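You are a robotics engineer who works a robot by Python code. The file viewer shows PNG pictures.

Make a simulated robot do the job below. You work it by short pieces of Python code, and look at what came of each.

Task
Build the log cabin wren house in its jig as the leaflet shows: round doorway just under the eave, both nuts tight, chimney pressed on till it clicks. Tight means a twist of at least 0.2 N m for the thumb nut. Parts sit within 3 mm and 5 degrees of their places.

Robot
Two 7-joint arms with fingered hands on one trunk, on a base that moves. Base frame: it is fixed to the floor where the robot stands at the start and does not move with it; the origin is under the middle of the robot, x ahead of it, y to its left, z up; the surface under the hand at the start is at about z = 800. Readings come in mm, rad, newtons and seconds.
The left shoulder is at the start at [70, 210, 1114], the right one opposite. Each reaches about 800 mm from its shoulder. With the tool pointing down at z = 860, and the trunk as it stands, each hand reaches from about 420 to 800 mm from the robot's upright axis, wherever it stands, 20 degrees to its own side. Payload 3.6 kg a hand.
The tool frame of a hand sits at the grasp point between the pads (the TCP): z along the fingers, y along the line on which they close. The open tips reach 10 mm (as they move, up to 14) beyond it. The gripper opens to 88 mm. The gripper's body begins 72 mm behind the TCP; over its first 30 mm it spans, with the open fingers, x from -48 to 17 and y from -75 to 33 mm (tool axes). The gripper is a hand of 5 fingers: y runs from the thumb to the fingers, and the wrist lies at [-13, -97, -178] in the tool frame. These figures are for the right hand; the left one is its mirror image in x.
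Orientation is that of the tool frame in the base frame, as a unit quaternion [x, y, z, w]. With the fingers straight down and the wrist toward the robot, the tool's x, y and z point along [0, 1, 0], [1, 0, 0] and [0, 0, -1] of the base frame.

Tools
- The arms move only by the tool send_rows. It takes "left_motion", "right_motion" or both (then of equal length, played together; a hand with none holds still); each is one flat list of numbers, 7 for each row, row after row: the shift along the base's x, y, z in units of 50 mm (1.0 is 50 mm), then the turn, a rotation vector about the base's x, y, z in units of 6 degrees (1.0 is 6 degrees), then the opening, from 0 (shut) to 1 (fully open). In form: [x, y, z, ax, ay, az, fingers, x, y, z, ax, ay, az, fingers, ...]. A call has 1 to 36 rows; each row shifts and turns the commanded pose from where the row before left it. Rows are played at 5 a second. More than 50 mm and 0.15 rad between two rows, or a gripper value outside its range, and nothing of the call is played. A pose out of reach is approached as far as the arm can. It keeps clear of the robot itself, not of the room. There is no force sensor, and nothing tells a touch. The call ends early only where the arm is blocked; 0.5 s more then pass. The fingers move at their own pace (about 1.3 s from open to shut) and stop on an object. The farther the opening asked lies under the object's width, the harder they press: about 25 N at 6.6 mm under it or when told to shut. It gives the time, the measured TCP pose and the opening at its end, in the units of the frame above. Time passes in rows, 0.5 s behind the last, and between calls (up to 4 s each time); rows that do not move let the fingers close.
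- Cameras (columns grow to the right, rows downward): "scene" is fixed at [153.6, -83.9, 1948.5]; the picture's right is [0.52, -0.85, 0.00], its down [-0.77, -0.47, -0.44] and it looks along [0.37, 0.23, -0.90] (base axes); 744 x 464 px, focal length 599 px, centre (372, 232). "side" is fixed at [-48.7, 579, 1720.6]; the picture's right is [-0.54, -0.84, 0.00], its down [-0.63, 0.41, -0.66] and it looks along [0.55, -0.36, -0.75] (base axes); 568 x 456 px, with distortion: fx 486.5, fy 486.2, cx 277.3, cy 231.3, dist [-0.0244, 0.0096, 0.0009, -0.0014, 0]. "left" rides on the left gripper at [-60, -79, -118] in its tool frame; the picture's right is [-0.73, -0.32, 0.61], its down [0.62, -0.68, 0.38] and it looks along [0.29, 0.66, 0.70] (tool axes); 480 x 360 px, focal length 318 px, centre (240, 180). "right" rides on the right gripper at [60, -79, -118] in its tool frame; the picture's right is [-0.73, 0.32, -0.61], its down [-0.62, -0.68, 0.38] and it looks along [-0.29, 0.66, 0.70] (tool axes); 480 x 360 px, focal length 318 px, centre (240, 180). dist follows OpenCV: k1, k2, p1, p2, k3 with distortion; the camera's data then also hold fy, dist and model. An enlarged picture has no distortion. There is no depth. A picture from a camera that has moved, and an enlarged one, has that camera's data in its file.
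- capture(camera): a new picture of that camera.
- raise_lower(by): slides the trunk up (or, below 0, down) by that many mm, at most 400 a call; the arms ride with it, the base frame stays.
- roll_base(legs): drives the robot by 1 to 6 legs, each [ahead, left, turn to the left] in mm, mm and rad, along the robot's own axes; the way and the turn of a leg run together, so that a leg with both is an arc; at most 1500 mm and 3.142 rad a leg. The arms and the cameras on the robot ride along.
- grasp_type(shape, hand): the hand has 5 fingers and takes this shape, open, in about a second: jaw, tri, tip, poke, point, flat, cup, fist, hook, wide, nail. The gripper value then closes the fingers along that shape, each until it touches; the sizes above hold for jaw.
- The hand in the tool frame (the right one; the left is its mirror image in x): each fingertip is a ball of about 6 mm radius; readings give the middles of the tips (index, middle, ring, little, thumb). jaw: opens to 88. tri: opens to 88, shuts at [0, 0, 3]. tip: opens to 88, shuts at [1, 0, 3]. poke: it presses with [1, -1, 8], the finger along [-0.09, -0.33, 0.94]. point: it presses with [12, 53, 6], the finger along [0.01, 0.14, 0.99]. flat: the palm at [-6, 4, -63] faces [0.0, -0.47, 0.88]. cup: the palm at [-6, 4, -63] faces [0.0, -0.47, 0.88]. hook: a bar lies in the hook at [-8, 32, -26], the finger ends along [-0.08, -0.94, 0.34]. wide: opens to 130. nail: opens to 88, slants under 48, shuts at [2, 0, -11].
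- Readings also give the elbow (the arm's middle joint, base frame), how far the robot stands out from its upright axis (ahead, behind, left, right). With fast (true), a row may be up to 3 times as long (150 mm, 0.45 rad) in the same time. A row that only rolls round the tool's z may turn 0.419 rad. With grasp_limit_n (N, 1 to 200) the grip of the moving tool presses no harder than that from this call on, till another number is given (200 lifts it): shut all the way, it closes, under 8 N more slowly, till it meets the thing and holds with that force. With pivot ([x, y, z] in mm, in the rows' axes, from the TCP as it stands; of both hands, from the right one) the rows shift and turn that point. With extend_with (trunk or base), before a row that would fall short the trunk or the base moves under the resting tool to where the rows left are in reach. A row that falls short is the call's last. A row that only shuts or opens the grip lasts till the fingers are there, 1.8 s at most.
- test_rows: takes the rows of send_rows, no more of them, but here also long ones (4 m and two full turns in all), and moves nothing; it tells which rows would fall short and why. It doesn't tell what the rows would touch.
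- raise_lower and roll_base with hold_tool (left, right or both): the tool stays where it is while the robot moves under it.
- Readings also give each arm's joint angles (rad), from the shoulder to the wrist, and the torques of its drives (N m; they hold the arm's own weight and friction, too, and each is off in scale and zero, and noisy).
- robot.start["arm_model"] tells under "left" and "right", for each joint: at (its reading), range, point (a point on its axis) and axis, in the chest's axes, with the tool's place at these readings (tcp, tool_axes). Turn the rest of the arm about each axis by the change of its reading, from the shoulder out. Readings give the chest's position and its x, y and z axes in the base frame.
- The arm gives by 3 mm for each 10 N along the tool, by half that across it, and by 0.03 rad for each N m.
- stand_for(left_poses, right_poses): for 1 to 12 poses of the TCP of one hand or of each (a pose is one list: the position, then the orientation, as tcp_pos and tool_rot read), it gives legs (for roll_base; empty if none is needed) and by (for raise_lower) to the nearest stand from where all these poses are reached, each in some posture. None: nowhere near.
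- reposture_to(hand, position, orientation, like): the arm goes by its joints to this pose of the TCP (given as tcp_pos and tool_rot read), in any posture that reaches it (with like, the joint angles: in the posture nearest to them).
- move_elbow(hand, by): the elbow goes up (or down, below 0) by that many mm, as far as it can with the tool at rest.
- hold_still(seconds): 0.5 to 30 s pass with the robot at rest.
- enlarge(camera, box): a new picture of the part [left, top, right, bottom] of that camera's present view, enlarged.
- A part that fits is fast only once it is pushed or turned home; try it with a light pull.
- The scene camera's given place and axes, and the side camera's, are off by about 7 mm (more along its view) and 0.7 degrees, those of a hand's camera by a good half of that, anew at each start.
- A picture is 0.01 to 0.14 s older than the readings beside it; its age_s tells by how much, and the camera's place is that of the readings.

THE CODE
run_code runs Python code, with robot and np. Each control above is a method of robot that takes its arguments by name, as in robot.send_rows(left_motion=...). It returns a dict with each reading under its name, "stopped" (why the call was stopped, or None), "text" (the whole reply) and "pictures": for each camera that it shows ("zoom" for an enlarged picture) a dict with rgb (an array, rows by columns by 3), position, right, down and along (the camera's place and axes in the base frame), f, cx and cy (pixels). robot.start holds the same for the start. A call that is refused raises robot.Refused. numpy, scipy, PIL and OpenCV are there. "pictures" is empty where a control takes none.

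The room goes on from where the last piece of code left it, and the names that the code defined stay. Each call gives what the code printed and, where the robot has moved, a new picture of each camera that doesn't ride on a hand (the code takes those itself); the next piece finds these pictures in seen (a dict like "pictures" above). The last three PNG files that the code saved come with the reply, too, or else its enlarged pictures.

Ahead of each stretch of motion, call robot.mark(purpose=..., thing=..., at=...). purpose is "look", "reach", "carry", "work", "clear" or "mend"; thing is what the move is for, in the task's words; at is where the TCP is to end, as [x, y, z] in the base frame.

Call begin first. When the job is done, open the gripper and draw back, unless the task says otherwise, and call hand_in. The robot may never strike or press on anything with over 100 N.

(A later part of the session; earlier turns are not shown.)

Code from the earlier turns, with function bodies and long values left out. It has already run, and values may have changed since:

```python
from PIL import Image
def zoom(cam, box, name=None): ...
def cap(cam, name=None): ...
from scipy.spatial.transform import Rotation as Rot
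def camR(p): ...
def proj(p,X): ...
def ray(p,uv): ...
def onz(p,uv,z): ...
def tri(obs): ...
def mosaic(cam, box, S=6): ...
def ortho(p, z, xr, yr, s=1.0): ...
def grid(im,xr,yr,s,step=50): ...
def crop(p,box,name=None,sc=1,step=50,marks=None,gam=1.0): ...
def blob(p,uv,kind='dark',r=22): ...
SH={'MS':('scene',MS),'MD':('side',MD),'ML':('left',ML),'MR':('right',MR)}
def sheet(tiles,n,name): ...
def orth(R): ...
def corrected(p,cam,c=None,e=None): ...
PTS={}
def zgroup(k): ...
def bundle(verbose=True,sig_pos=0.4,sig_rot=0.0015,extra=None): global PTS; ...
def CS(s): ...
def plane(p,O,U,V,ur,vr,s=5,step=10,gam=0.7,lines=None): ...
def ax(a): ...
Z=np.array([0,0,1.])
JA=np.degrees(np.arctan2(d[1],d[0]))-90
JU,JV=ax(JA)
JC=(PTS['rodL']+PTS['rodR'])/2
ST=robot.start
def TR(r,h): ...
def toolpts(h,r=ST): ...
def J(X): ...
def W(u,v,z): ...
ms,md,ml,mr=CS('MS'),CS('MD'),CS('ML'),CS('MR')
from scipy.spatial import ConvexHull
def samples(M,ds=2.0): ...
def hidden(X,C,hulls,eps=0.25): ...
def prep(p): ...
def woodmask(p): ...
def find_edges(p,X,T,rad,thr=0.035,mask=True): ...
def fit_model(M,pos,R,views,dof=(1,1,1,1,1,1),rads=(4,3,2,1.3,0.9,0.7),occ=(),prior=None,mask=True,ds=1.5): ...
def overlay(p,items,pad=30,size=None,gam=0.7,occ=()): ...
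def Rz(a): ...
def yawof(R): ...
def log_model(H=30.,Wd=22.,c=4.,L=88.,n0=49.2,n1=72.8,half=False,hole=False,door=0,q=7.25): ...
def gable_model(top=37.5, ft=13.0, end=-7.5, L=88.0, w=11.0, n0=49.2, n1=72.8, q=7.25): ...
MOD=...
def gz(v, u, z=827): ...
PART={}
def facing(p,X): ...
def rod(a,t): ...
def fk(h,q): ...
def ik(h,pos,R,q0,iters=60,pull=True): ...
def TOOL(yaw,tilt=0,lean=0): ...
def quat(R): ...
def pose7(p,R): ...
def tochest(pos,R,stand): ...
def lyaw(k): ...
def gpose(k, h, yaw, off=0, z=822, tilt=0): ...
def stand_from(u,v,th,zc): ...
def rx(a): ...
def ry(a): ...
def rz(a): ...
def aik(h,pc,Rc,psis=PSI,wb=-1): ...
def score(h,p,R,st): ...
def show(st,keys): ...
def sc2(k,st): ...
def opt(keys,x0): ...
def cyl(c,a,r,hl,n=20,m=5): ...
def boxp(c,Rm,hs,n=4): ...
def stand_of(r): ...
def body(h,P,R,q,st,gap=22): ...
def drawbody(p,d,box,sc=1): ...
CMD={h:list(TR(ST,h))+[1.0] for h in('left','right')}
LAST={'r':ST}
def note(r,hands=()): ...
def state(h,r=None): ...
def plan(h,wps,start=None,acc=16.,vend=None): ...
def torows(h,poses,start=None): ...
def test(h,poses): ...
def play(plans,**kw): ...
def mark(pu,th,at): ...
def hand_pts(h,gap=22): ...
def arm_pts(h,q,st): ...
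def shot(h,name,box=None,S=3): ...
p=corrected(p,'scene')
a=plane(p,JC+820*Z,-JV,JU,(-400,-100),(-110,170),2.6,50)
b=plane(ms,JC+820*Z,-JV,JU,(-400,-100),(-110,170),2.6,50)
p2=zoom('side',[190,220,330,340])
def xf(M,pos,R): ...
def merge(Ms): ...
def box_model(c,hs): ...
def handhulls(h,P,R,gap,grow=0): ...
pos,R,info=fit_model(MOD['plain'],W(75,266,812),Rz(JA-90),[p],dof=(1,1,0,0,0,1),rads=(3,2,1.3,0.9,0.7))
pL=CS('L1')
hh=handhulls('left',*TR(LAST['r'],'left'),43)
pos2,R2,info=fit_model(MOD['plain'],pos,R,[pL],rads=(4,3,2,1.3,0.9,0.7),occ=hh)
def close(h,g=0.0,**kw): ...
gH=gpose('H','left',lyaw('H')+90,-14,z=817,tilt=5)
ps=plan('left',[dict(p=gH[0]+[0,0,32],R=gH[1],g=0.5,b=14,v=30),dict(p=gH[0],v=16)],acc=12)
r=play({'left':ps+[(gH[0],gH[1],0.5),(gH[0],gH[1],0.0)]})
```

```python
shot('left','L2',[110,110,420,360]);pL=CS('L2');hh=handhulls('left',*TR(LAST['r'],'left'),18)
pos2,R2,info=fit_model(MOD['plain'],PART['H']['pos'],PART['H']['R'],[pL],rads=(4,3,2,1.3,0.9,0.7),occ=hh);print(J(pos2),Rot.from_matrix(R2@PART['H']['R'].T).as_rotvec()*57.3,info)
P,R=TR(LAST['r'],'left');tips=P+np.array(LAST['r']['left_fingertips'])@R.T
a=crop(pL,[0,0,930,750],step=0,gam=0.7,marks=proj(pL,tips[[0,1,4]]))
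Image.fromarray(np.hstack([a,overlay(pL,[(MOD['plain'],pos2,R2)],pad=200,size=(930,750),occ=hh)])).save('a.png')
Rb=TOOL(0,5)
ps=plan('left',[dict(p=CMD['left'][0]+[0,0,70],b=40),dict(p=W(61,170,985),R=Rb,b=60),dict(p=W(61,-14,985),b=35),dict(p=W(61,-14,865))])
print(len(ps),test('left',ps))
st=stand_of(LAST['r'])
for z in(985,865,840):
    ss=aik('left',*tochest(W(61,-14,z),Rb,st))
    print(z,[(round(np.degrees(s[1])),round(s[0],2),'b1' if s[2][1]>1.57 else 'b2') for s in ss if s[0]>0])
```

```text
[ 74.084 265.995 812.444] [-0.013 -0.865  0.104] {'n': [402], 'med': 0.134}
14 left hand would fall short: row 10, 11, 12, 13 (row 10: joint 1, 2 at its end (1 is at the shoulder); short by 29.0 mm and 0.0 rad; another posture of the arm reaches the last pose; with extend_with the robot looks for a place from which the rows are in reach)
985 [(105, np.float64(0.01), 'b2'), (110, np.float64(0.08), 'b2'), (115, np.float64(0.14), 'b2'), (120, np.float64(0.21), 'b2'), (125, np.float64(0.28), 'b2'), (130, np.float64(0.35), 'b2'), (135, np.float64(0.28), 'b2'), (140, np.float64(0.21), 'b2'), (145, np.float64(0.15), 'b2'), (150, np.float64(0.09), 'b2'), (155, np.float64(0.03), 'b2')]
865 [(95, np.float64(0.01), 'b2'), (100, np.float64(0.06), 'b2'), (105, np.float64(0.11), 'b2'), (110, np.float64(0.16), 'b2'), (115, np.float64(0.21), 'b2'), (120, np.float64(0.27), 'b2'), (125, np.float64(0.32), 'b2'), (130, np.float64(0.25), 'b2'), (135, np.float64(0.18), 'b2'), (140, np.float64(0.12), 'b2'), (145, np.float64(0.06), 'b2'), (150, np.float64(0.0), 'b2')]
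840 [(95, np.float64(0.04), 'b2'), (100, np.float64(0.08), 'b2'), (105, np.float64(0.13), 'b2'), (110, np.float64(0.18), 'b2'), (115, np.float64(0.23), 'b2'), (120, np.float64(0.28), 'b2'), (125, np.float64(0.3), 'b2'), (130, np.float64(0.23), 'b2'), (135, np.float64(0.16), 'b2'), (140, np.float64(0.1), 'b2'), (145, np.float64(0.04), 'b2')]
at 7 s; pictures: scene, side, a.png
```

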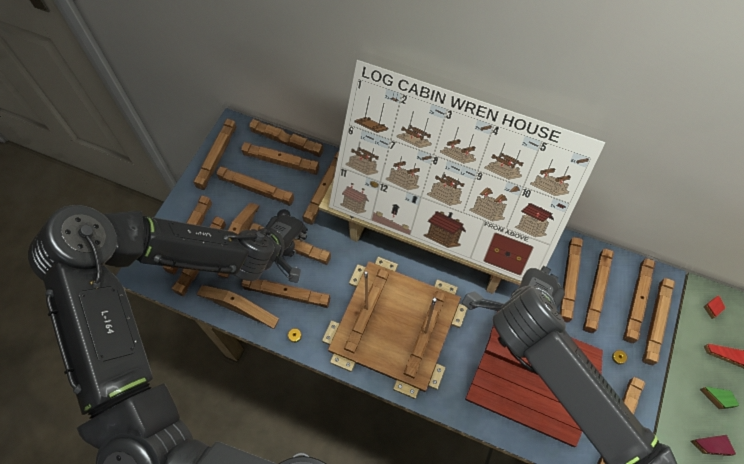

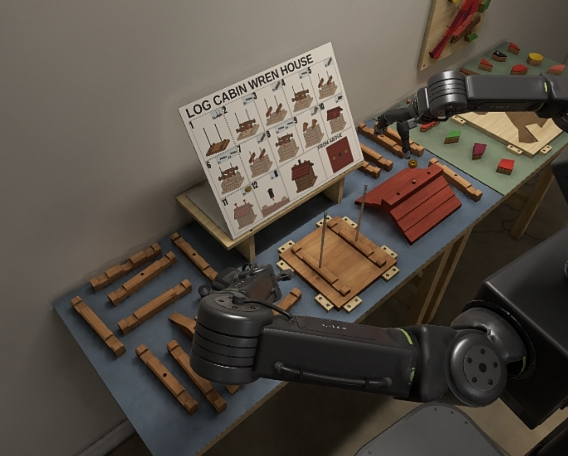

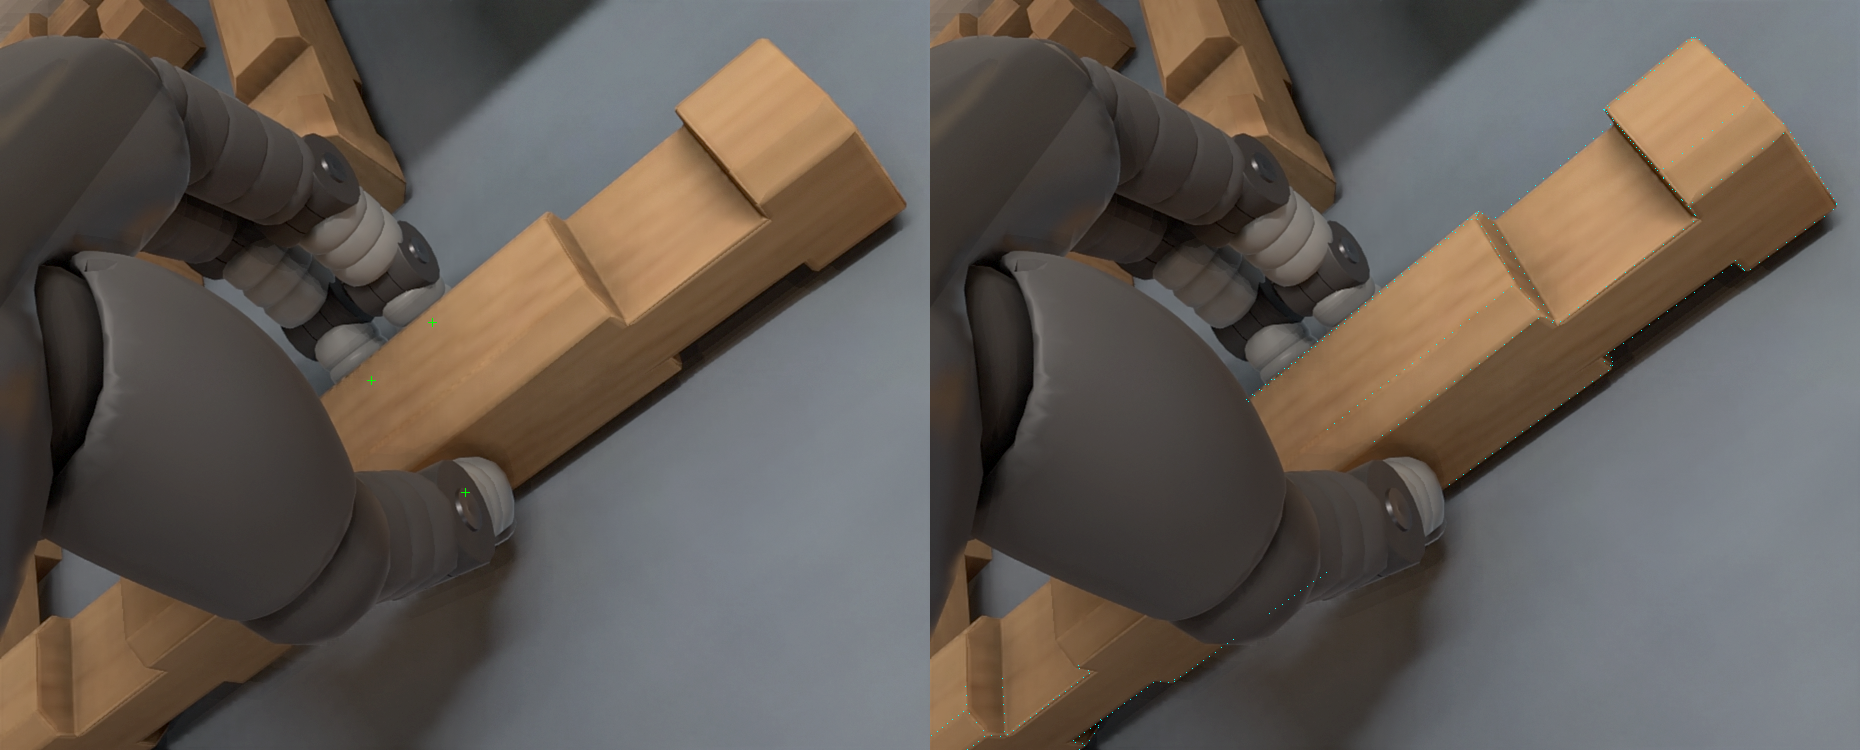

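```python
def obst_clear(d,extra=None,built=815):
    """smallest distances of body parts to the fixed things, in jig axes"""
    out={}
    def upd(k,v,part):
        if k not in out or v<out[k][0]: out[k]=(round(float(v)),part)
    def dbox(P,lo,hi):
        e=np.maximum(np.maximum(np.array(lo)-P,P-np.array(hi)),0);return np.linalg.norm(e,axis=1).min()
    for part,X in d.items():
        P=J(X)
        upd('wall',(342-P[:,0]).min(),part)
        upd('shelf',dbox(P,(130,-219,897),(340,219,911)),part)
        a=np.array([287-136,1174-912.]);l=np.linalg.norm(a);a/=l
        Q=np.stack([(P[:,0]-136)*a[0]+(P[:,2]-912)*a[1],P[:,1],(P[:,0]-136)*a[1]-(P[:,2]-912)*a[0]],1)
        upd('leaf',dbox(Q,(0,-223,0),(l,201,200)),part)
        upd('table',dbox(P,(-140,-1500,760),(342,570,797)),part)
        for s,nm in((1,'rodL'),(-1,'rodR')):
            if part=='log': continue
            eq=ConvexHull(P).equations if part not in('fing','ring','thumb') else None
            zz=np.arange(built,1015,4.);Rp=np.stack([0*zz,0*zz+s*61,zz],1)
            dd=(Rp@eq[:,:3].T+eq[:,3]).max(1).min() if eq is not None else np.linalg.norm(P[:,None]-Rp[None],axis=2).min()
            upd(nm,dd-3,part)
        for nm,(lo,hi) in (extra or {}).items(): upd(nm,dbox(P,lo,hi),part)
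    return out
def sim_joint(h,qa,qb,st,n=12,held=None,extra=None,show=True):
    res={}
    for t in np.linspace(0,1,n+1):
        q=qa+(qb-qa)*t;d,P,R=arm_pts(h,q,st);d.update({k:P+v@R.T for k,v in hand_pts(h,CMD[h][2]*86+10).items()})
        if held is not None: d['log']=P+held@R.T
        c=obst_clear(d,extra)
        for k,v in c.items():
            if k not in res or v<res[k]: res[k]=v
        if show: print(round(t,2),J(P).round(0),'tilt',round(np.degrees(np.arccos(-R[2,2]))),'yaw',round(np.degrees(np.arctan2(R[1,1],R[0,1]))-JA))
    return res
def best_q(h,p,R,st,branch=2,near=None,wb=-1):
    ss=[s for s in aik(h,*tochest(p,R,st),wb=wb) if (s[2][1]<1.57)==(branch==2) and s[0]>0]
    if not ss: return None
    if near is None: return max(ss,key=lambda s:s[0])[2]
    return min(ss,key=lambda s:np.abs(s[2]-near).sum()-4*min(s[0],0.3))[2]
qn=np.array(LAST['r']['left_joint angles'])
pa=CMD['left'][0]+[0,0,150]
qa=ik('left',*tochest(pa,Rb,st),qn,pull=False)[0];print(qa)
qb=best_q('left',W(61,-14,1060),Rb,st);print(qb)
held=boxp([14,0,5],np.eye(3),(88,11,15),5)
print(sim_joint('left',qa,qb,st,held=held))
```

```text
[-0.464  2.264  0.204  2.057  1.133 -0.621  1.38 ]
[ 2.409  0.332 -2.225  1.82   1.511 -1.045  1.584]
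0.0 [ 75. 252. 967.] tilt 5 yaw 0
0.08 [ 71. 322. 983.] tilt 10 yaw 14
0.17 [ 61. 359. 977.] tilt 17 yaw 24
0.25 [ 57. 359. 956.] tilt 26 yaw 30
0.33 [ 62. 326. 936.] tilt 35 yaw 30
0.42 [ 72. 265. 927.] tilt 43 yaw 26
0.5 [ 80. 189. 933.] tilt 48 yaw 18
0.58 [ 78. 110. 951.] tilt 50 yaw 10
0.67 [ 67.  41. 972.] tilt 46 yaw 2
0.75 [ 51.  -9. 990.] tilt 39 yaw -3
0.83 [  41.  -36. 1006.] tilt 28 yaw -5
0.92 [  44.  -37. 1025.] tilt 14 yaw -3
1.0 [  61.  -14. 1061.] tilt 5 yaw 0
{'wall': (220, 'log'), 'shelf': (35, 'fing'), 'leaf': (39, 'log'), 'table': (48, 'log'), 'rodL': (35, 'thumb'), 'rodR': (28, 'thumb')}
at 7 s; pictures: none, as the robot has not moved
```

```python
def repost(h,p,R,q):
    r=note(robot.reposture_to(hand=h,position=[float(x) for x in p],orientation=quat(R),like=[float(x) for x in q]))
    CMD[h][0],CMD[h][1]=np.array(p,float),R;state(h);return r
pa=W(62,250,995);pb=W(61,-14,1070)
qa=ik('left',*tochest(pa,Rb,st),qn,pull=False)[0];qb=best_q('left',pb,Rb,st)
print(sim_joint('left',qa,qb,st,held=held,show=False))
mark('carry','back wall log, first course',W(61,-14,835))
ps=plan('left',[dict(p=CMD['left'][0]+[0,0,40],b=20),dict(p=pa,R=Rb)])
r=play({'left':ps})
qa=np.array(r['left_joint angles']);c=sim_joint('left',qa,qb,stand_of(r),held=held,show=False);print(c)
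if min(v[0] for v in c.values())>20: r=repost('left',pb,Rb,qb)
```

```text
{'wall': (224, 'palm'), 'shelf': (51, 'fing'), 'leaf': (55, 'fing'), 'table': (71, 'log'), 'rodL': (36, 'thumb'), 'rodR': (29, 'thumb')}
left t 8.9 tcpJ [ 61.4 248.5 997.3] err [-0.6 -1.5  2.3] rot [-0.04 -0.04 -0.01] gap 14.1 q [-0.32  2.29  0.16  2.11  1.25 -0.64  1.32] marg 0.28 elbowJ [-265.  415. 1298.] chest z 1112.2
{'wall': (225, 'palm'), 'shelf': (54, 'fing'), 'leaf': (58, 'fing'), 'table': (75, 'log'), 'rodL': (36, 'thumb'), 'rodR': (29, 'thumb')}
Traceback (most recent call last):
  File "code38", line 12, in <module>
    if min(v[0] for v in c.values())>20: r=repost('left',pb,Rb,qb)
                                           ~~~~~~^^^^^^^^^^^^^^^^^
  File "code38", line 3, in repost
    r=note(robot.reposture_to(hand=h,position=[float(x) for x in p],orientation=quat(R),like=[float(x) for x in q]))
           ~~~~~~~~~~~~~~~~~~^^^^^^^^^^^^^^^^^^^^^^^^^^^^^^^^^^^^^^^^^^^^^^^^^^^^^^^^^^^^^^^^^^^^^^^^^^^^^^^^^^^^^^
Refused: it found no way there; nothing moved
at 9 s; pictures: scene, side
```

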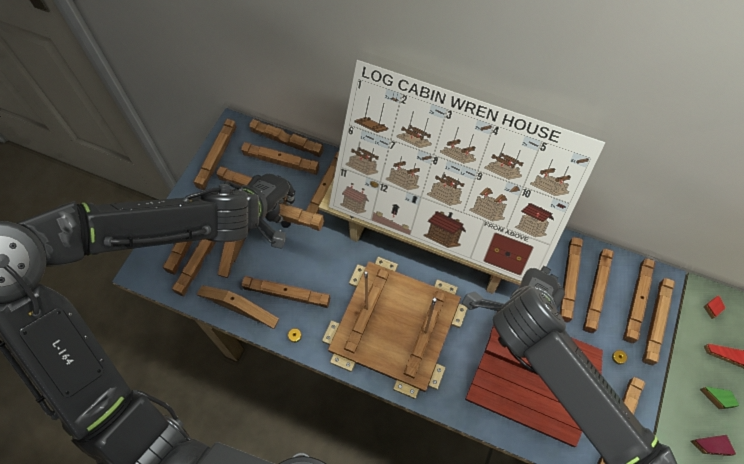

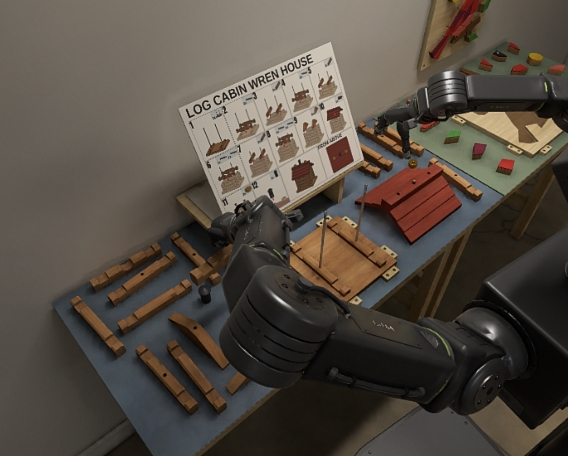

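```python
def inhand(h,name,M,guess,box=None,S=3,save='a.png',rads=(6,4,3,2,1.3,0.9,0.7)):
    shot(h,name,box or ([110,110,420,360] if h=='left' else [60,110,370,360]),S);p=CS(name);P,R=TR(LAST['r'],h)
    hh=handhulls(h,P,R,18)
    pos,Rl,info=fit_model(M,P+R@guess[0],R@guess[1],[p],rads=rads,occ=hh)
    g=(R.T@(pos-P),R.T@Rl)
    print('in tool',g[0].round(1),'turn vs guess (tool axes)',np.degrees(Rot.from_matrix(g[1]@guess[1].T).as_rotvec()).round(1),info)
    if save: Image.fromarray(overlay(p,[(M,pos,Rl)],pad=200,size=(930,750),occ=hh)).save(save)
    return g
gs=(gH[1].T@(PART['H']['pos']-gH[0]),gH[1].T@PART['H']['R']);print(gs[0])
g=inhand('left','L3',MOD['plain'],gs);print(LAST['r']['left_fingertips'])
```

```text
[14.    -0.436  4.981]
in tool [16.9 -3.2  6.2] turn vs guess (tool axes) [-1.8  1.  -4.9] {'n': [410], 'med': 0.107}
[[-5.2, 13.9, 3.3], [11.1, 12.7, 3.0], [21.0, -3.8, -55.2], [31.2, -3.9, -59.7], [-0.7, -14.6, 2.0]]
at 9 s; pictures: a.png
```

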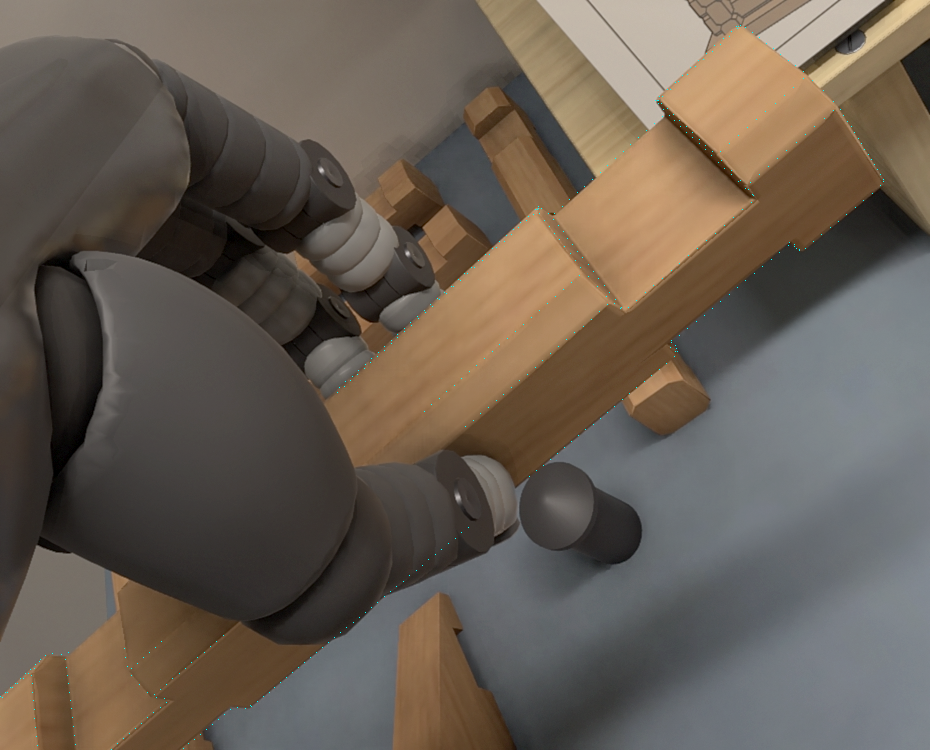

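```python
def path_stats(h,qa,qb,st,n=16):
    B=Rz(st[2]);o=np.array([st[0],st[1],st[3]]);F=[fk(h,qa+(qb-qa)*t) for t in np.linspace(0,1,n+1)]
    P=np.array([f[0] for f in F])@B.T+o;a,b=P[0],P[-1];d=b-a
    t=((P-a)@d/max(d@d,1e-6)).clip(0,1);dev=np.linalg.norm(P-a-t[:,None]*d,axis=1).max()
    return min(a[2],b[2])-P[:,2].min(),dev,np.linalg.norm(np.diff(P,axis=0),axis=1).sum(),max(np.degrees(np.arccos(-f[1][2,2])) for f in F)
st=stand_of(LAST['r']);qa=np.array(LAST['r']['left_joint angles']);out=[]
for u in(61,30):
 for v in(-14,40,100,160,220):
  for z in(985,1020,1070):
    for s in aik('left',*tochest(W(u,v,z),Rb,st)):
        if s[0]>0.1 and s[2][1]<1.57:
            k=path_stats('left',qa,s[2],st);out.append((round(k[0]),round(k[1]),round(k[2]),round(k[3]),u,v,z,round(np.degrees(s[1])),s[2].round(2)))
for o in sorted([o for o in out if o[0]<35 and o[1]<170],key=lambda o:o[2]+np.hypot(o[5]+14,o[6]-985))[:14]: print(o)
print([o[:8] for o in out if o[4:7]==(61,-14,1070)])
```

```text
(28, 139, 334, 13, 30, 220, 985, 90, array([ 1.82,  1.31, -1.69,  2.24,  1.03, -1.29,  1.15]))
(21, 110, 435, 34, 30, 100, 1070, 110, array([ 2.33,  0.83, -2.02,  2.11,  1.34, -1.29,  1.43]))
(32, 143, 352, 14, 61, 220, 985, 90, array([ 1.77,  1.25, -1.66,  2.12,  1.04, -1.26,  1.11]))
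(21, 108, 445, 36, 30, 100, 1070, 115, array([ 2.42,  0.79, -2.13,  2.11,  1.37, -1.22,  1.45]))
(27, 100, 488, 41, 30, 40, 1070, 120, array([ 2.36,  0.6 , -2.06,  2.03,  1.39, -1.24,  1.56]))
(34, 144, 355, 17, 30, 220, 985, 95, array([ 2.1 ,  1.29, -2.01,  2.24,  1.06, -1.22,  1.2 ]))
(27, 144, 356, 16, 61, 220, 1020, 90, array([ 1.93,  1.23, -1.72,  2.1 ,  1.14, -1.29,  1.07]))
(29, 143, 359, 19, 30, 220, 1020, 95, array([ 2.26,  1.27, -2.06,  2.22,  1.17, -1.25,  1.15]))
(15, 121, 403, 29, 30, 160, 1070, 105, array([ 2.42,  1.01, -2.12,  2.15,  1.33, -1.26,  1.29]))
(26, 97, 498, 44, 30, 40, 1070, 125, array([ 2.43,  0.57, -2.15,  2.03,  1.43, -1.17,  1.57]))
(29, 117, 458, 33, 61, 100, 1070, 110, array([ 2.28,  0.8 , -2.02,  1.99,  1.33, -1.25,  1.37]))
(22, 104, 458, 39, 30, 100, 1070, 120, array([ 2.51,  0.75, -2.24,  2.11,  1.4 , -1.14,  1.47]))
(19, 129, 412, 26, 61, 160, 1070, 100, array([ 2.23,  1.  , -1.94,  2.04,  1.29, -1.3 ,  1.21]))
(33, 145, 372, 19, 61, 220, 1020, 95, array([ 2.14,  1.21, -1.97,  2.1 ,  1.17, -1.22,  1.1 ]))
[(44, 108, 559, 43, 61, -14, 1070, 120), (44, 105, 563, 45, 61, -14, 1070, 125), (43, 101, 569, 48, 61, -14, 1070, 130), (43, 99, 579, 50, 61, -14, 1070, 135), (42, 97, 591, 52, 61, -14, 1070, 140), (41, 94, 606, 55, 61, -14, 1070, 145), (42, 93, 624, 57, 61, -14, 1070, 150)]
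at 9 s; pictures: none, as the robot has not moved
```

```python
qr=np.array(LAST['r']['right_joint angles']);out=[]
for x in(330,370,420):
 for y in(-280,-340,-400):
  for z in(1000,1060,1120):
   for yaw in(30,50,72):
    Rg=TOOL(yaw-JA)
    for s in aik('right',*tochest(np.array([x,y,z]),Rg,st),psis=np.radians([50,70,90,110])):
        if s[0]>0.15 and s[2][1]<1.57:
            k=path_stats('right',qr,s[2],st,10);out.append((round(k[0]),round(k[1]),round(k[2]),round(k[3]),x,y,z,yaw,round(np.degrees(s[1])),s[2].round(2)))
print(len(out))
for o in sorted([o for o in out if o[0]<35],key=lambda o:o[1])[:12]: print(o)
```

```text
3
(0, 207, 789, 124, 420, -280, 1000, 50, 90, array([ 2.56,  1.45, -2.39,  2.13,  1.9 , -1.03, -0.27]))
(0, 213, 857, 130, 420, -280, 1000, 72, 90, array([ 2.17,  1.39, -2.02,  1.98,  2.15, -1.17, -0.76]))
(0, 253, 881, 131, 420, -280, 1060, 72, 90, array([ 2.46,  1.32, -2.18,  1.91,  2.27, -1.26, -0.74]))
at 9 s; pictures: none, as the robot has not moved
```

```python
out=[]
for x in(400,440,480):
 for y in(-260,-320,-380):
  for z in(940,980,1030):
   for yaw in(0,25,50,72):
    Rg=TOOL(yaw-JA)
    for s in aik('right',*tochest(np.array([x,y,z]),Rg,st),psis=np.radians([60,75,90,105])):
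        if s[0]>0.12 and s[2][1]<1.57:
            k=path_stats('right',qr,s[2],st,10);out.append((round(k[0]),round(k[1]),round(k[2]),round(k[3]),x,y,z,yaw,round(np.degrees(s[1])),s[2].round(2)))
print(len(out))
for o in sorted([o for o in out if o[0]<35],key=lambda o:o[1])[:16]: print(o)
```

```text
112
(0, 145, 624, 109, 480, -260, 940, 25, 105, array([ 2.31,  1.22, -2.4 ,  2.12,  1.41, -0.75,  0.5 ]))
(0, 155, 705, 121, 440, -320, 940, 0, 90, array([ 1.72,  1.52, -1.71,  2.29,  1.11, -1.13,  0.88]))
(0, 155, 615, 109, 480, -260, 940, 0, 105, array([ 2.22,  1.17, -2.3 ,  2.21,  1.09, -1.01,  1.18]))
(0, 155, 717, 117, 480, -260, 940, 50, 105, array([ 2.24,  1.21, -2.35,  1.96,  1.93, -0.74, -0.34]))
(0, 157, 714, 122, 480, -320, 940, 0, 90, array([ 1.62,  1.4 , -1.61,  2.15,  1.12, -1.12,  0.85]))
(0, 157, 743, 125, 480, -320, 940, 25, 90, array([ 1.63,  1.44, -1.62,  2.03,  1.47, -0.94,  0.19]))
(0, 158, 727, 121, 440, -320, 940, 25, 90, array([ 2.08,  1.55, -2.06,  2.17,  1.45, -0.95,  0.22]))
(0, 161, 789, 120, 440, -260, 940, 72, 105, array([ 2.31,  1.24, -2.43,  1.96,  2.21, -0.88, -0.88]))
(0, 165, 804, 122, 480, -260, 940, 72, 105, array([ 2.11,  1.16, -2.23,  1.79,  2.25, -0.92, -0.93]))
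(0, 169, 705, 123, 480, -260, 940, 25, 90, array([ 1.6 ,  1.32, -1.59,  2.12,  1.33, -0.98,  0.44]))
(0, 170, 695, 123, 440, -260, 940, 25, 90, array([ 1.63,  1.43, -1.61,  2.27,  1.3 , -0.99,  0.49]))
(0, 170, 734, 118, 480, -260, 980, 50, 105, array([ 2.4 ,  1.18, -2.42,  1.95,  2.02, -0.8 , -0.35]))
(0, 170, 743, 123, 480, -380, 940, 0, 90, array([ 1.7 ,  1.51, -1.69,  2.04,  1.22, -1.03,  0.63]))
(0, 172, 747, 125, 400, -260, 940, 50, 90, array([ 1.76,  1.53, -1.74,  2.26,  1.69, -0.94, -0.17]))
(0, 172, 638, 111, 480, -260, 980, 0, 105, array([ 2.37,  1.15, -2.33,  2.2 ,  1.23, -1.04,  1.12]))
(0, 173, 758, 127, 440, -260, 940, 50, 90, array([ 1.62,  1.41, -1.61,  2.12,  1.71, -0.94, -0.21]))
at 9 s; pictures: none, as the robot has not moved
```

```python
out=[]
for x in(440,470):
 for y in(-350,-380):
  for z in(940,960):
   for yaw in(0,15,30):
    Rg=TOOL(yaw-JA)
    for s in aik('right',*tochest(np.array([x,y,z]),Rg,st),psis=np.radians([70,75,80,85,90,95])):
        if s[0]>0.1 and s[2][1]<1.57:
            k=path_stats('right',qr,s[2],st,10);out.append((round(k[0]),round(k[1]),round(k[2]),round(k[3]),x,y,z,yaw,round(np.degrees(s[1])),s[2].round(2)))
for o in sorted([o for o in out if o[0]<35],key=lambda o:o[1])[:12]: print(o)
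EX={'roof':((-88,-386,797),(108,-174,892))}
o=[o for o in sorted(out,key=lambda o:o[1]) if o[5]==-380][0];print(o)
print(sim_joint('right',qr,o[9],st,extra=EX))
```

```text
(0, 153, 725, 122, 470, -350, 940, 0, 90, array([ 1.67,  1.49, -1.66,  2.14,  1.16, -1.08,  0.75]))
(0, 157, 688, 115, 470, -350, 940, 0, 95, array([ 2.38,  1.46, -2.4 ,  2.14,  1.19, -1.  ,  0.78]))
(0, 162, 764, 129, 470, -350, 940, 0, 85, array([ 0.89,  1.47, -0.83,  2.14,  1.14, -1.15,  0.71]))
(0, 164, 740, 123, 470, -350, 940, 15, 90, array([ 1.71,  1.51, -1.7 ,  2.06,  1.37, -0.97,  0.35]))
(0, 170, 779, 132, 470, -350, 940, 15, 85, array([ 0.75,  1.48, -0.7 ,  2.06,  1.34, -1.04,  0.33]))
(0, 171, 777, 133, 440, -350, 940, 0, 85, array([-0.13,  1.5 ,  0.19,  2.24,  1.14, -1.15,  0.73]))
(0, 171, 739, 122, 470, -380, 940, 0, 90, array([ 1.83,  1.54, -1.82,  2.08,  1.22, -1.04,  0.63]))
(0, 172, 730, 122, 470, -350, 960, 0, 90, array([ 2.02,  1.48, -1.96,  2.13,  1.22, -1.1 ,  0.74]))
(0, 174, 782, 131, 470, -380, 940, 0, 85, array([ 0.47,  1.5 , -0.41,  2.08,  1.19, -1.11,  0.6 ]))
(0, 175, 797, 133, 470, -350, 940, 0, 80, array([ 0.55,  1.4 , -0.46,  2.14,  1.12, -1.22,  0.68]))
(0, 177, 809, 135, 440, -350, 940, 0, 80, array([-0.02,  1.43,  0.12,  2.24,  1.12, -1.23,  0.69]))
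(0, 177, 767, 129, 470, -350, 960, 0, 85, array([ 1.18,  1.48, -1.07,  2.13,  1.2 , -1.17,  0.71]))
(0, 171, 739, 122, 470, -380, 940, 0, 90, array([ 1.83,  1.54, -1.82,  2.08,  1.22, -1.04,  0.63]))
0.0 [  39. -194. 1035.] tilt 0 yaw -8
0.08 [  16. -155. 1030.] tilt 25 yaw -13
0.17 [  -1. -123. 1048.] tilt 50 yaw -16
0.25 [  -5. -106. 1085.] tilt 75 yaw -13
0.33 [   5. -112. 1129.] tilt 97 yaw 5
0.42 [  27. -143. 1167.] tilt 115 yaw 51
0.5 [  53. -195. 1186.] tilt 122 yaw 78
0.58 [  73. -261. 1181.] tilt 115 yaw 81
0.67 [  79. -328. 1151.] tilt 97 yaw 74
0.75 [  66. -387. 1102.] tilt 74 yaw 59
0.83 [  32. -427. 1042.] tilt 50 yaw 36
0.92 [ -20. -443.  984.] tilt 25 yaw 12
1.0 [ -82. -438.  939.] tilt 0 yaw -8
{'wall': (239, 'fing'), 'shelf': (114, 'fing'), 'leaf': (90, 'fing'), 'table': (135, 'fing'), 'rodL': (166, 'blk'), 'rodR': (58, 'fing'), 'roof': (61, 'fing')}
at 9 s; pictures: none, as the robot has not moved
```

```python
pr_=np.array([470,-365,940.]);Rg=TOOL(-JA)
q=[s[2] for s in aik('right',*tochest(pr_,Rg,st),psis=np.radians([89])) if s[2][1]<1.57][0];print(q)
mark('reach','front wall log, first course',pr_)
r=repost('right',pr_,Rg,q)
st=stand_of(r);qa=np.array(r['left_joint angles'])
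Rb=TOOL(0,5)@Rot.from_euler('z',4.9,degrees=True).as_matrix()
print('log yaw then',yawof(Rb@g[1])-JA)
for pb in(W(61,-14,1070),W(50,40,1070),W(40,60,1070)):
  for s in aik('left',*tochest(pb,Rb,st),psis=np.radians([110,115,120,125])):
    if s[0]>0.1 and s[2][1]<1.57: print(J(pb),round(np.degrees(s[1])),np.round(path_stats('left',qa,s[2],st)),round(s[0],2),sim_joint('left',qa,s[2],st,held=held,show=False))
```

```text
[ 1.446  1.517 -1.424  2.107  1.187 -1.069  0.686]
right t 12.5 tcpJ [ -78.4 -422.9  939.8] err [ 0.2  0.7 -0.2] rot [0.25 0.04 0.  ] gap 87.7 q [ 1.42  1.52 -1.4   2.11  1.18 -1.07  0.69] marg 0.35 elbowJ [-454. -521. 1113.] chest z 1112.4
log yaw then -89.93635876979222
[  61.  -14. 1070.] 115 [ 42. 110. 552.  40.] 0.15 {'wall': (219, 'palm'), 'shelf': (52, 'log'), 'leaf': (54, 'log'), 'table': (83, 'log'), 'rodL': (49, 'thumb'), 'rodR': (66, 'thumb')}
[  61.  -14. 1070.] 120 [ 41. 107. 553.  43.] 0.22 {'wall': (221, 'palm'), 'shelf': (53, 'log'), 'leaf': (56, 'log'), 'table': (81, 'log'), 'rodL': (46, 'thumb'), 'rodR': (60, 'thumb')}
[  61.  -14. 1070.] 125 [ 41. 104. 558.  45.] 0.29 {'wall': (224, 'palm'), 'shelf': (53, 'fing'), 'leaf': (58, 'fing'), 'table': (80, 'log'), 'rodL': (44, 'thumb'), 'rodR': (53, 'thumb')}
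[  50.   40. 1070.] 110 [ 30. 110. 489.  35.] 0.12 {'wall': (239, 'palm'), 'shelf': (70, 'log'), 'leaf': (73, 'log'), 'table': (99, 'log'), 'rodL': (34, 'thumb'), 'rodR': (106, 'thumb')}
[  50.   40. 1070.] 115 [ 30. 108. 492.  38.] 0.2 {'wall': (240, 'palm'), 'shelf': (72, 'log'), 'leaf': (75, 'log'), 'table': (96, 'log'), 'rodL': (32, 'thumb'), 'rodR': (99, 'thumb')}
[  50.   40. 1070.] 120 [ 30. 105. 499.  40.] 0.27 {'wall': (242, 'palm'), 'shelf': (73, 'log'), 'leaf': (77, 'fing'), 'table': (94, 'log'), 'rodL': (31, 'thumb'), 'rodR': (91, 'thumb')}
[  50.   40. 1070.] 125 [ 31. 101. 509.  43.] 0.34 {'wall': (243, 'palm'), 'shelf': (71, 'log'), 'leaf': (77, 'fing'), 'table': (92, 'log'), 'rodL': (25, 'thumb'), 'rodR': (82, 'thumb')}
[  40.   60. 1070.] 110 [ 25. 109. 465.  35.] 0.14 {'wall': (250, 'palm'), 'shelf': (81, 'log'), 'leaf': (83, 'log'), 'table': (105, 'log'), 'rodL': (28, 'thumb'), 'rodR': (118, 'fing')}
[  40.   60. 1070.] 115 [ 25. 106. 471.  37.] 0.21 {'wall': (251, 'palm'), 'shelf': (82, 'log'), 'leaf': (85, 'log'), 'table': (102, 'log'), 'rodL': (21, 'thumb'), 'rodR': (110, 'fing')}
[  40.   60. 1070.] 120 [ 25. 103. 480.  40.] 0.28 {'wall': (252, 'palm'), 'shelf': (81, 'log'), 'leaf': (86, 'log'), 'table': (99, 'log'), 'rodL': (19, 'thumb'), 'rodR': (102, 'fing')}
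[  40.   60. 1070.] 125 [ 26. 100. 492.  42.] 0.33 {'wall': (253, 'palm'), 'shelf': (80, 'log'), 'leaf': (86, 'fing'), 'table': (97, 'log'), 'rodL': (15, 'thumb'), 'rodR': (89, 'fing')}
at 12 s; pictures: scene, side
```

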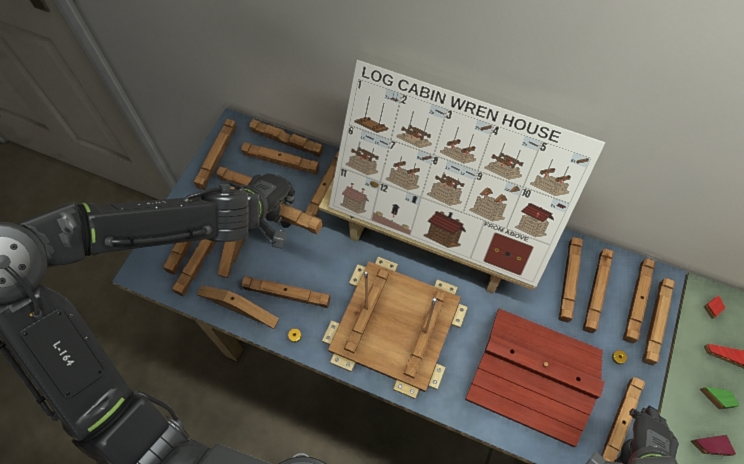

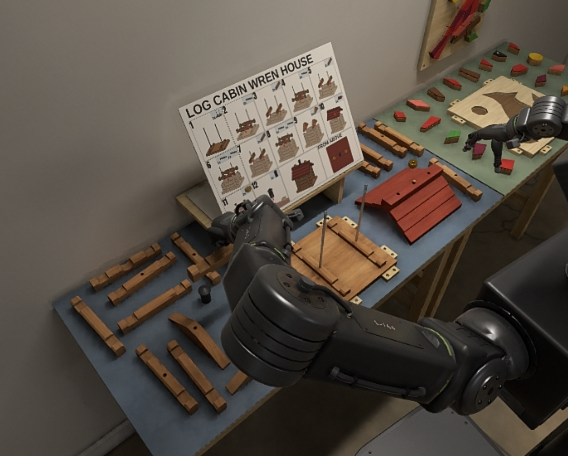

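```python
g2=inhand('left','L4',MOD['plain'],g,rads=(10,8,6,4,3,2,1.3,0.9,0.7));print(LAST['r']['left_fingertips'],LAST['r']['left_finger_gap'])
```

```text
in tool [18.  -1.1  5.7] turn vs guess (tool axes) [-0.4 -0.9  6.7] {'n': [388], 'med': 0.089}
[[-6.0, 12.4, 2.8], [8.0, 13.8, 3.2], [21.0, -3.8, -55.2], [31.2, -3.9, -59.7], [3.6, -16.7, 2.1]] 13.8
at 12 s; pictures: a.png
```

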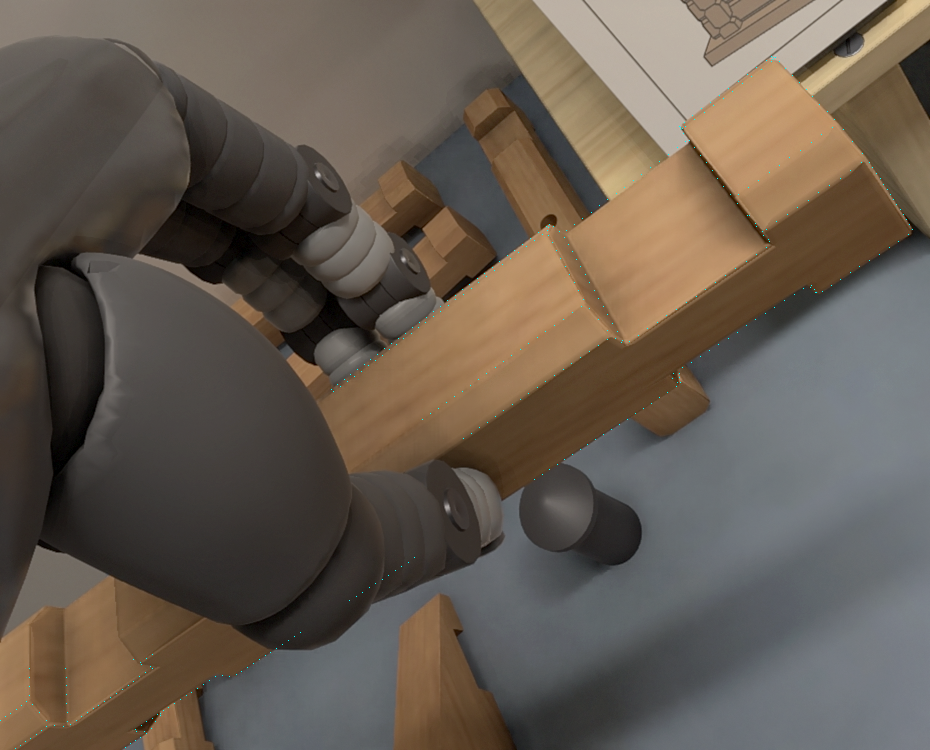

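```python
Rb=TOOL(0,5);pb=W(58,10,1070)
s=[s for s in aik('left',*tochest(pb,Rb,st),psis=np.radians([118])) if s[2][1]<1.57][0]
print(np.round(path_stats('left',qa,s[2],st)),s[0],sim_joint('left',qa,s[2],st,held=held,show=False))
mark('carry','back wall log, first course',W(61,-17,835))
r=repost('left',pb,Rb,s[2])
ps=plan('left',[dict(p=W(61,-17,1010),b=30),dict(p=W(61,-17,865))])
print(test('left',ps))
def sim_rows(h,ps,r=None,held=None,extra=None,built=815,gap=None):
    r=r or LAST['r'];st=stand_of(r);q=np.array(r[h+'_joint angles']);res={};mm=9
    for p,R,g in ps:
        q,err,m=ik(h,*tochest(p,R,st),q,iters=14);mm=min(mm,m.min())
        d=body(h,p,R,q,st,gap or max(g*86,20))
        if held is not None: d['log']=p+held@R.T
        for k,v in obst_clear(d,extra,built).items():
            if k not in res or v<res[k]: res[k]=v
    return res,round(mm,2)
print(sim_rows('left',ps+[(W(61,-17,835),Rb,0.4)]))
```

```text
[ 39. 109. 533.  41.] 0.14800917036527106 {'wall': (227, 'palm'), 'shelf': (60, 'fing'), 'leaf': (60, 'log'), 'table': (84, 'log'), 'rodL': (40, 'thumb'), 'rodR': (75, 'thumb')}
Traceback (most recent call last):
  File "code46", line 6, in <module>
    r=repost('left',pb,Rb,s[2])
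  File "code38", line 3, in repost
    r=note(robot.reposture_to(hand=h,position=[float(x) for x in p],orientation=quat(R),like=[float(x) for x in q]))
           ~~~~~~~~~~~~~~~~~~^^^^^^^^^^^^^^^^^^^^^^^^^^^^^^^^^^^^^^^^^^^^^^^^^^^^^^^^^^^^^^^^^^^^^^^^^^^^^^^^^^^^^^
Refused: it found no way there; nothing moved
at 12 s; pictures: scene, side
```

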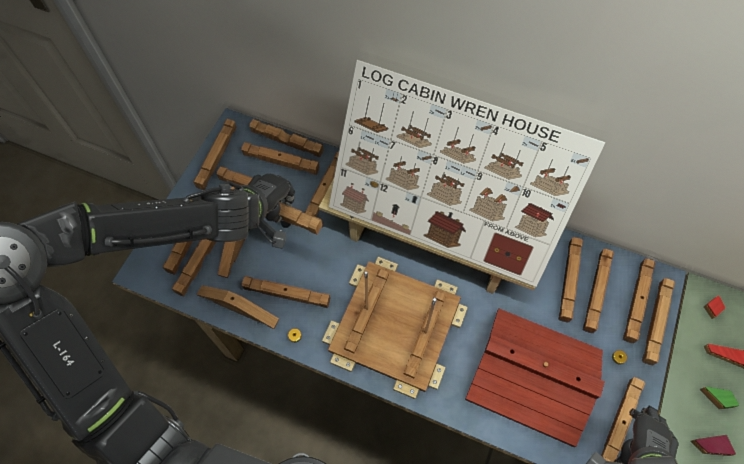

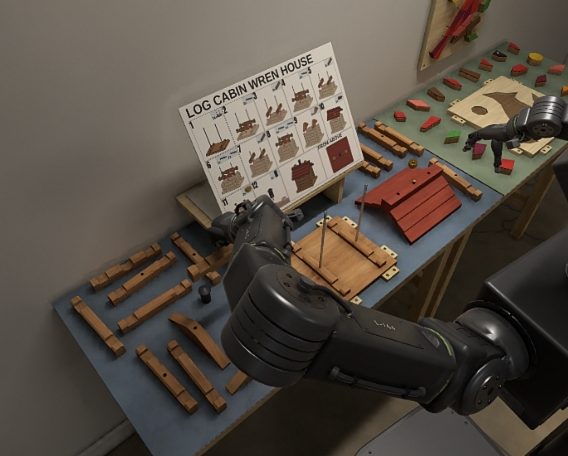

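```python
cands=[]
for u,v,z in((50,100,1060),(45,150,1040),(40,160,1070),(40,190,1020),(40,220,1000),(30,220,985)):
    for s in aik('left',*tochest(W(u,v,z),Rb,st),psis=np.radians([90,95,100,105,110,115])):
        if s[0]>0.12 and s[2][1]<1.57:
            k=path_stats('left',qa,s[2],st);c=sim_joint('left',qa,s[2],st,held=held,show=False)
            if k[0]<40 and min(x[0] for x in c.values())>25: cands.append((W(u,v,z),s[2],k,c));break
for pb,q,k,c in cands:
    print(J(pb),q.round(2),np.round(k),min(c.values()))
    try:
        r=repost('left',pb,Rb,q);print('done');break
    except robot.Refused as e: print(e)
```

```text
[  50.  100. 1060.] [ 2.28  0.81 -2.03  2.05  1.3  -1.26  1.41] [ 31. 115. 448.  33.] (43, 'thumb')
it found no way there; nothing moved
[  45.  150. 1040.] [ 2.28  0.99 -2.08  2.13  1.23 -1.24  1.33] [ 33. 123. 409.  28.] (80, 'thumb')
it found no way there; nothing moved
[  40.  160. 1070.] [ 2.4   1.   -2.11  2.12  1.33 -1.25  1.27] [ 17. 124. 411.  29.] (90, 'thumb')
it found no way there; nothing moved
[  40.  190. 1020.] [ 2.26  1.14 -2.09  2.18  1.17 -1.22  1.25] [ 36. 135. 381.  23.] (91, 'log')
left t 16.7 tcpJ [  40.6  189.5 1020.6] err [ 0.6 -0.5  0.6] rot [0.04 0.04 0.06] gap 13.1 q [ 2.24  1.14 -2.08  2.19  1.16 -1.23  1.26] marg 0.19 elbowJ [-230.  451. 1199.] chest z 1116.8
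done
at 17 s; pictures: scene, side
```

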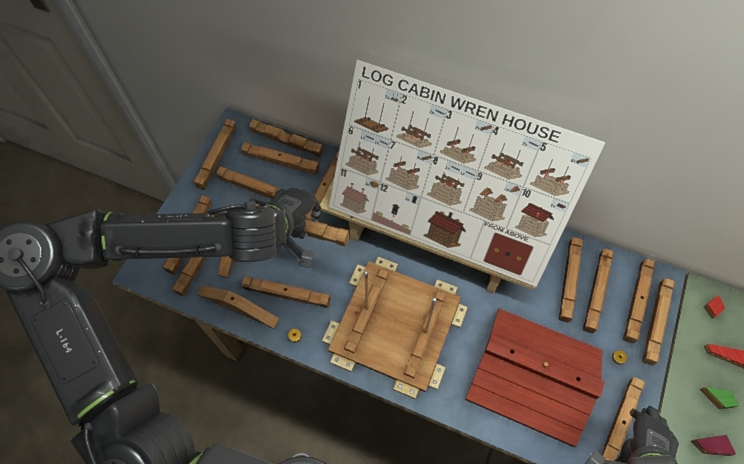

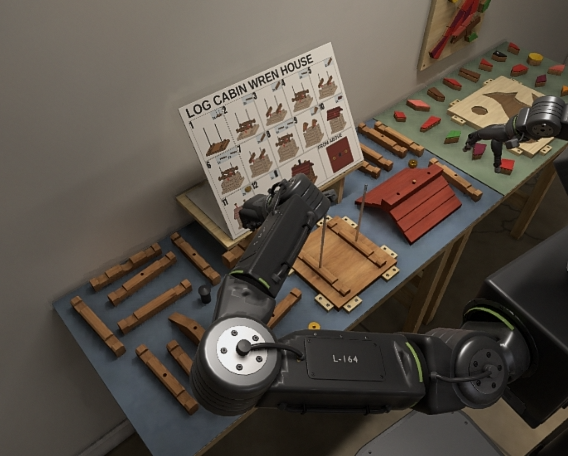

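```python
def sim_rows(h,ps,r=None,held=None,extra=None,built=815,gap=None):
    r=r or LAST['r'];st=stand_of(r);q=np.array(r[h+'_joint angles']);res={};mm=9
    for p,R,g in ps:
        q,err,m=ik(h,*tochest(p,R,st),q,iters=14);mm=min(mm,m.min() if err<2 else -err)
        d=body(h,p,R,q,st,gap or max(g*86,20))
        if held is not None: d['log']=p+held@R.T
        for k,v in obst_clear(d,extra,built).items():
            if k not in res or v<res[k]: res[k]=v
    return res,round(mm,2)
ps=plan('left',[dict(p=W(61,-17,1005),b=45),dict(p=W(61,-17,862),v=36)])
tx=test('left',ps);print(len(ps),tx)
c=sim_rows('left',ps+[(W(61,-17,835),Rb,0.4)]);print(c)
if 'every row' in tx and min(v[0] for v in c[0].values())>10:
    r=play({'left':ps})
    g3=inhand('left','L5',MOD['plain'],g2,box=[110,20,480,360],rads=(10,8,6,4,3,2,1.3,0.9,0.7));print(LAST['r']['left_fingertips'],LAST['r']['left_finger_gap'])
    crop(SH['L5'][1],[0,0,1110,1020],'b.png',step=100,gam=0.8)
```

```text
11 every row is in reach
({'wall': (246, 'fing'), 'shelf': (37, 'fing'), 'leaf': (43, 'fing'), 'table': (28, 'thumb'), 'rodL': (25, 'thumb'), 'rodR': (12, 'blk')}, np.float64(0.19))
left t 20.1 tcpJ [ 61.4 -18.3 862.3] err [ 0.4 -1.3  0.3] rot [ 0.02 -0.12  0.15] gap 13.2 q [ 1.82  0.37 -2.15  1.86  0.87 -1.17  1.92] marg 0.24 elbowJ [ -92.  252. 1172.] chest z 1116.6
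in tool [15.8 -3.3  7.6] turn vs guess (tool axes) [-0.9 -3.2 -4.4] {'n': [384], 'med': 0.1}
[[-8.2, 12.8, 3.0], [9.2, 12.2, 2.4], [21.0, -3.8, -55.2], [31.2, -3.9, -59.7], [-2.3, -16.7, 1.7]] 13.2
at 20 s; pictures: scene, side, a.png, b.png
```

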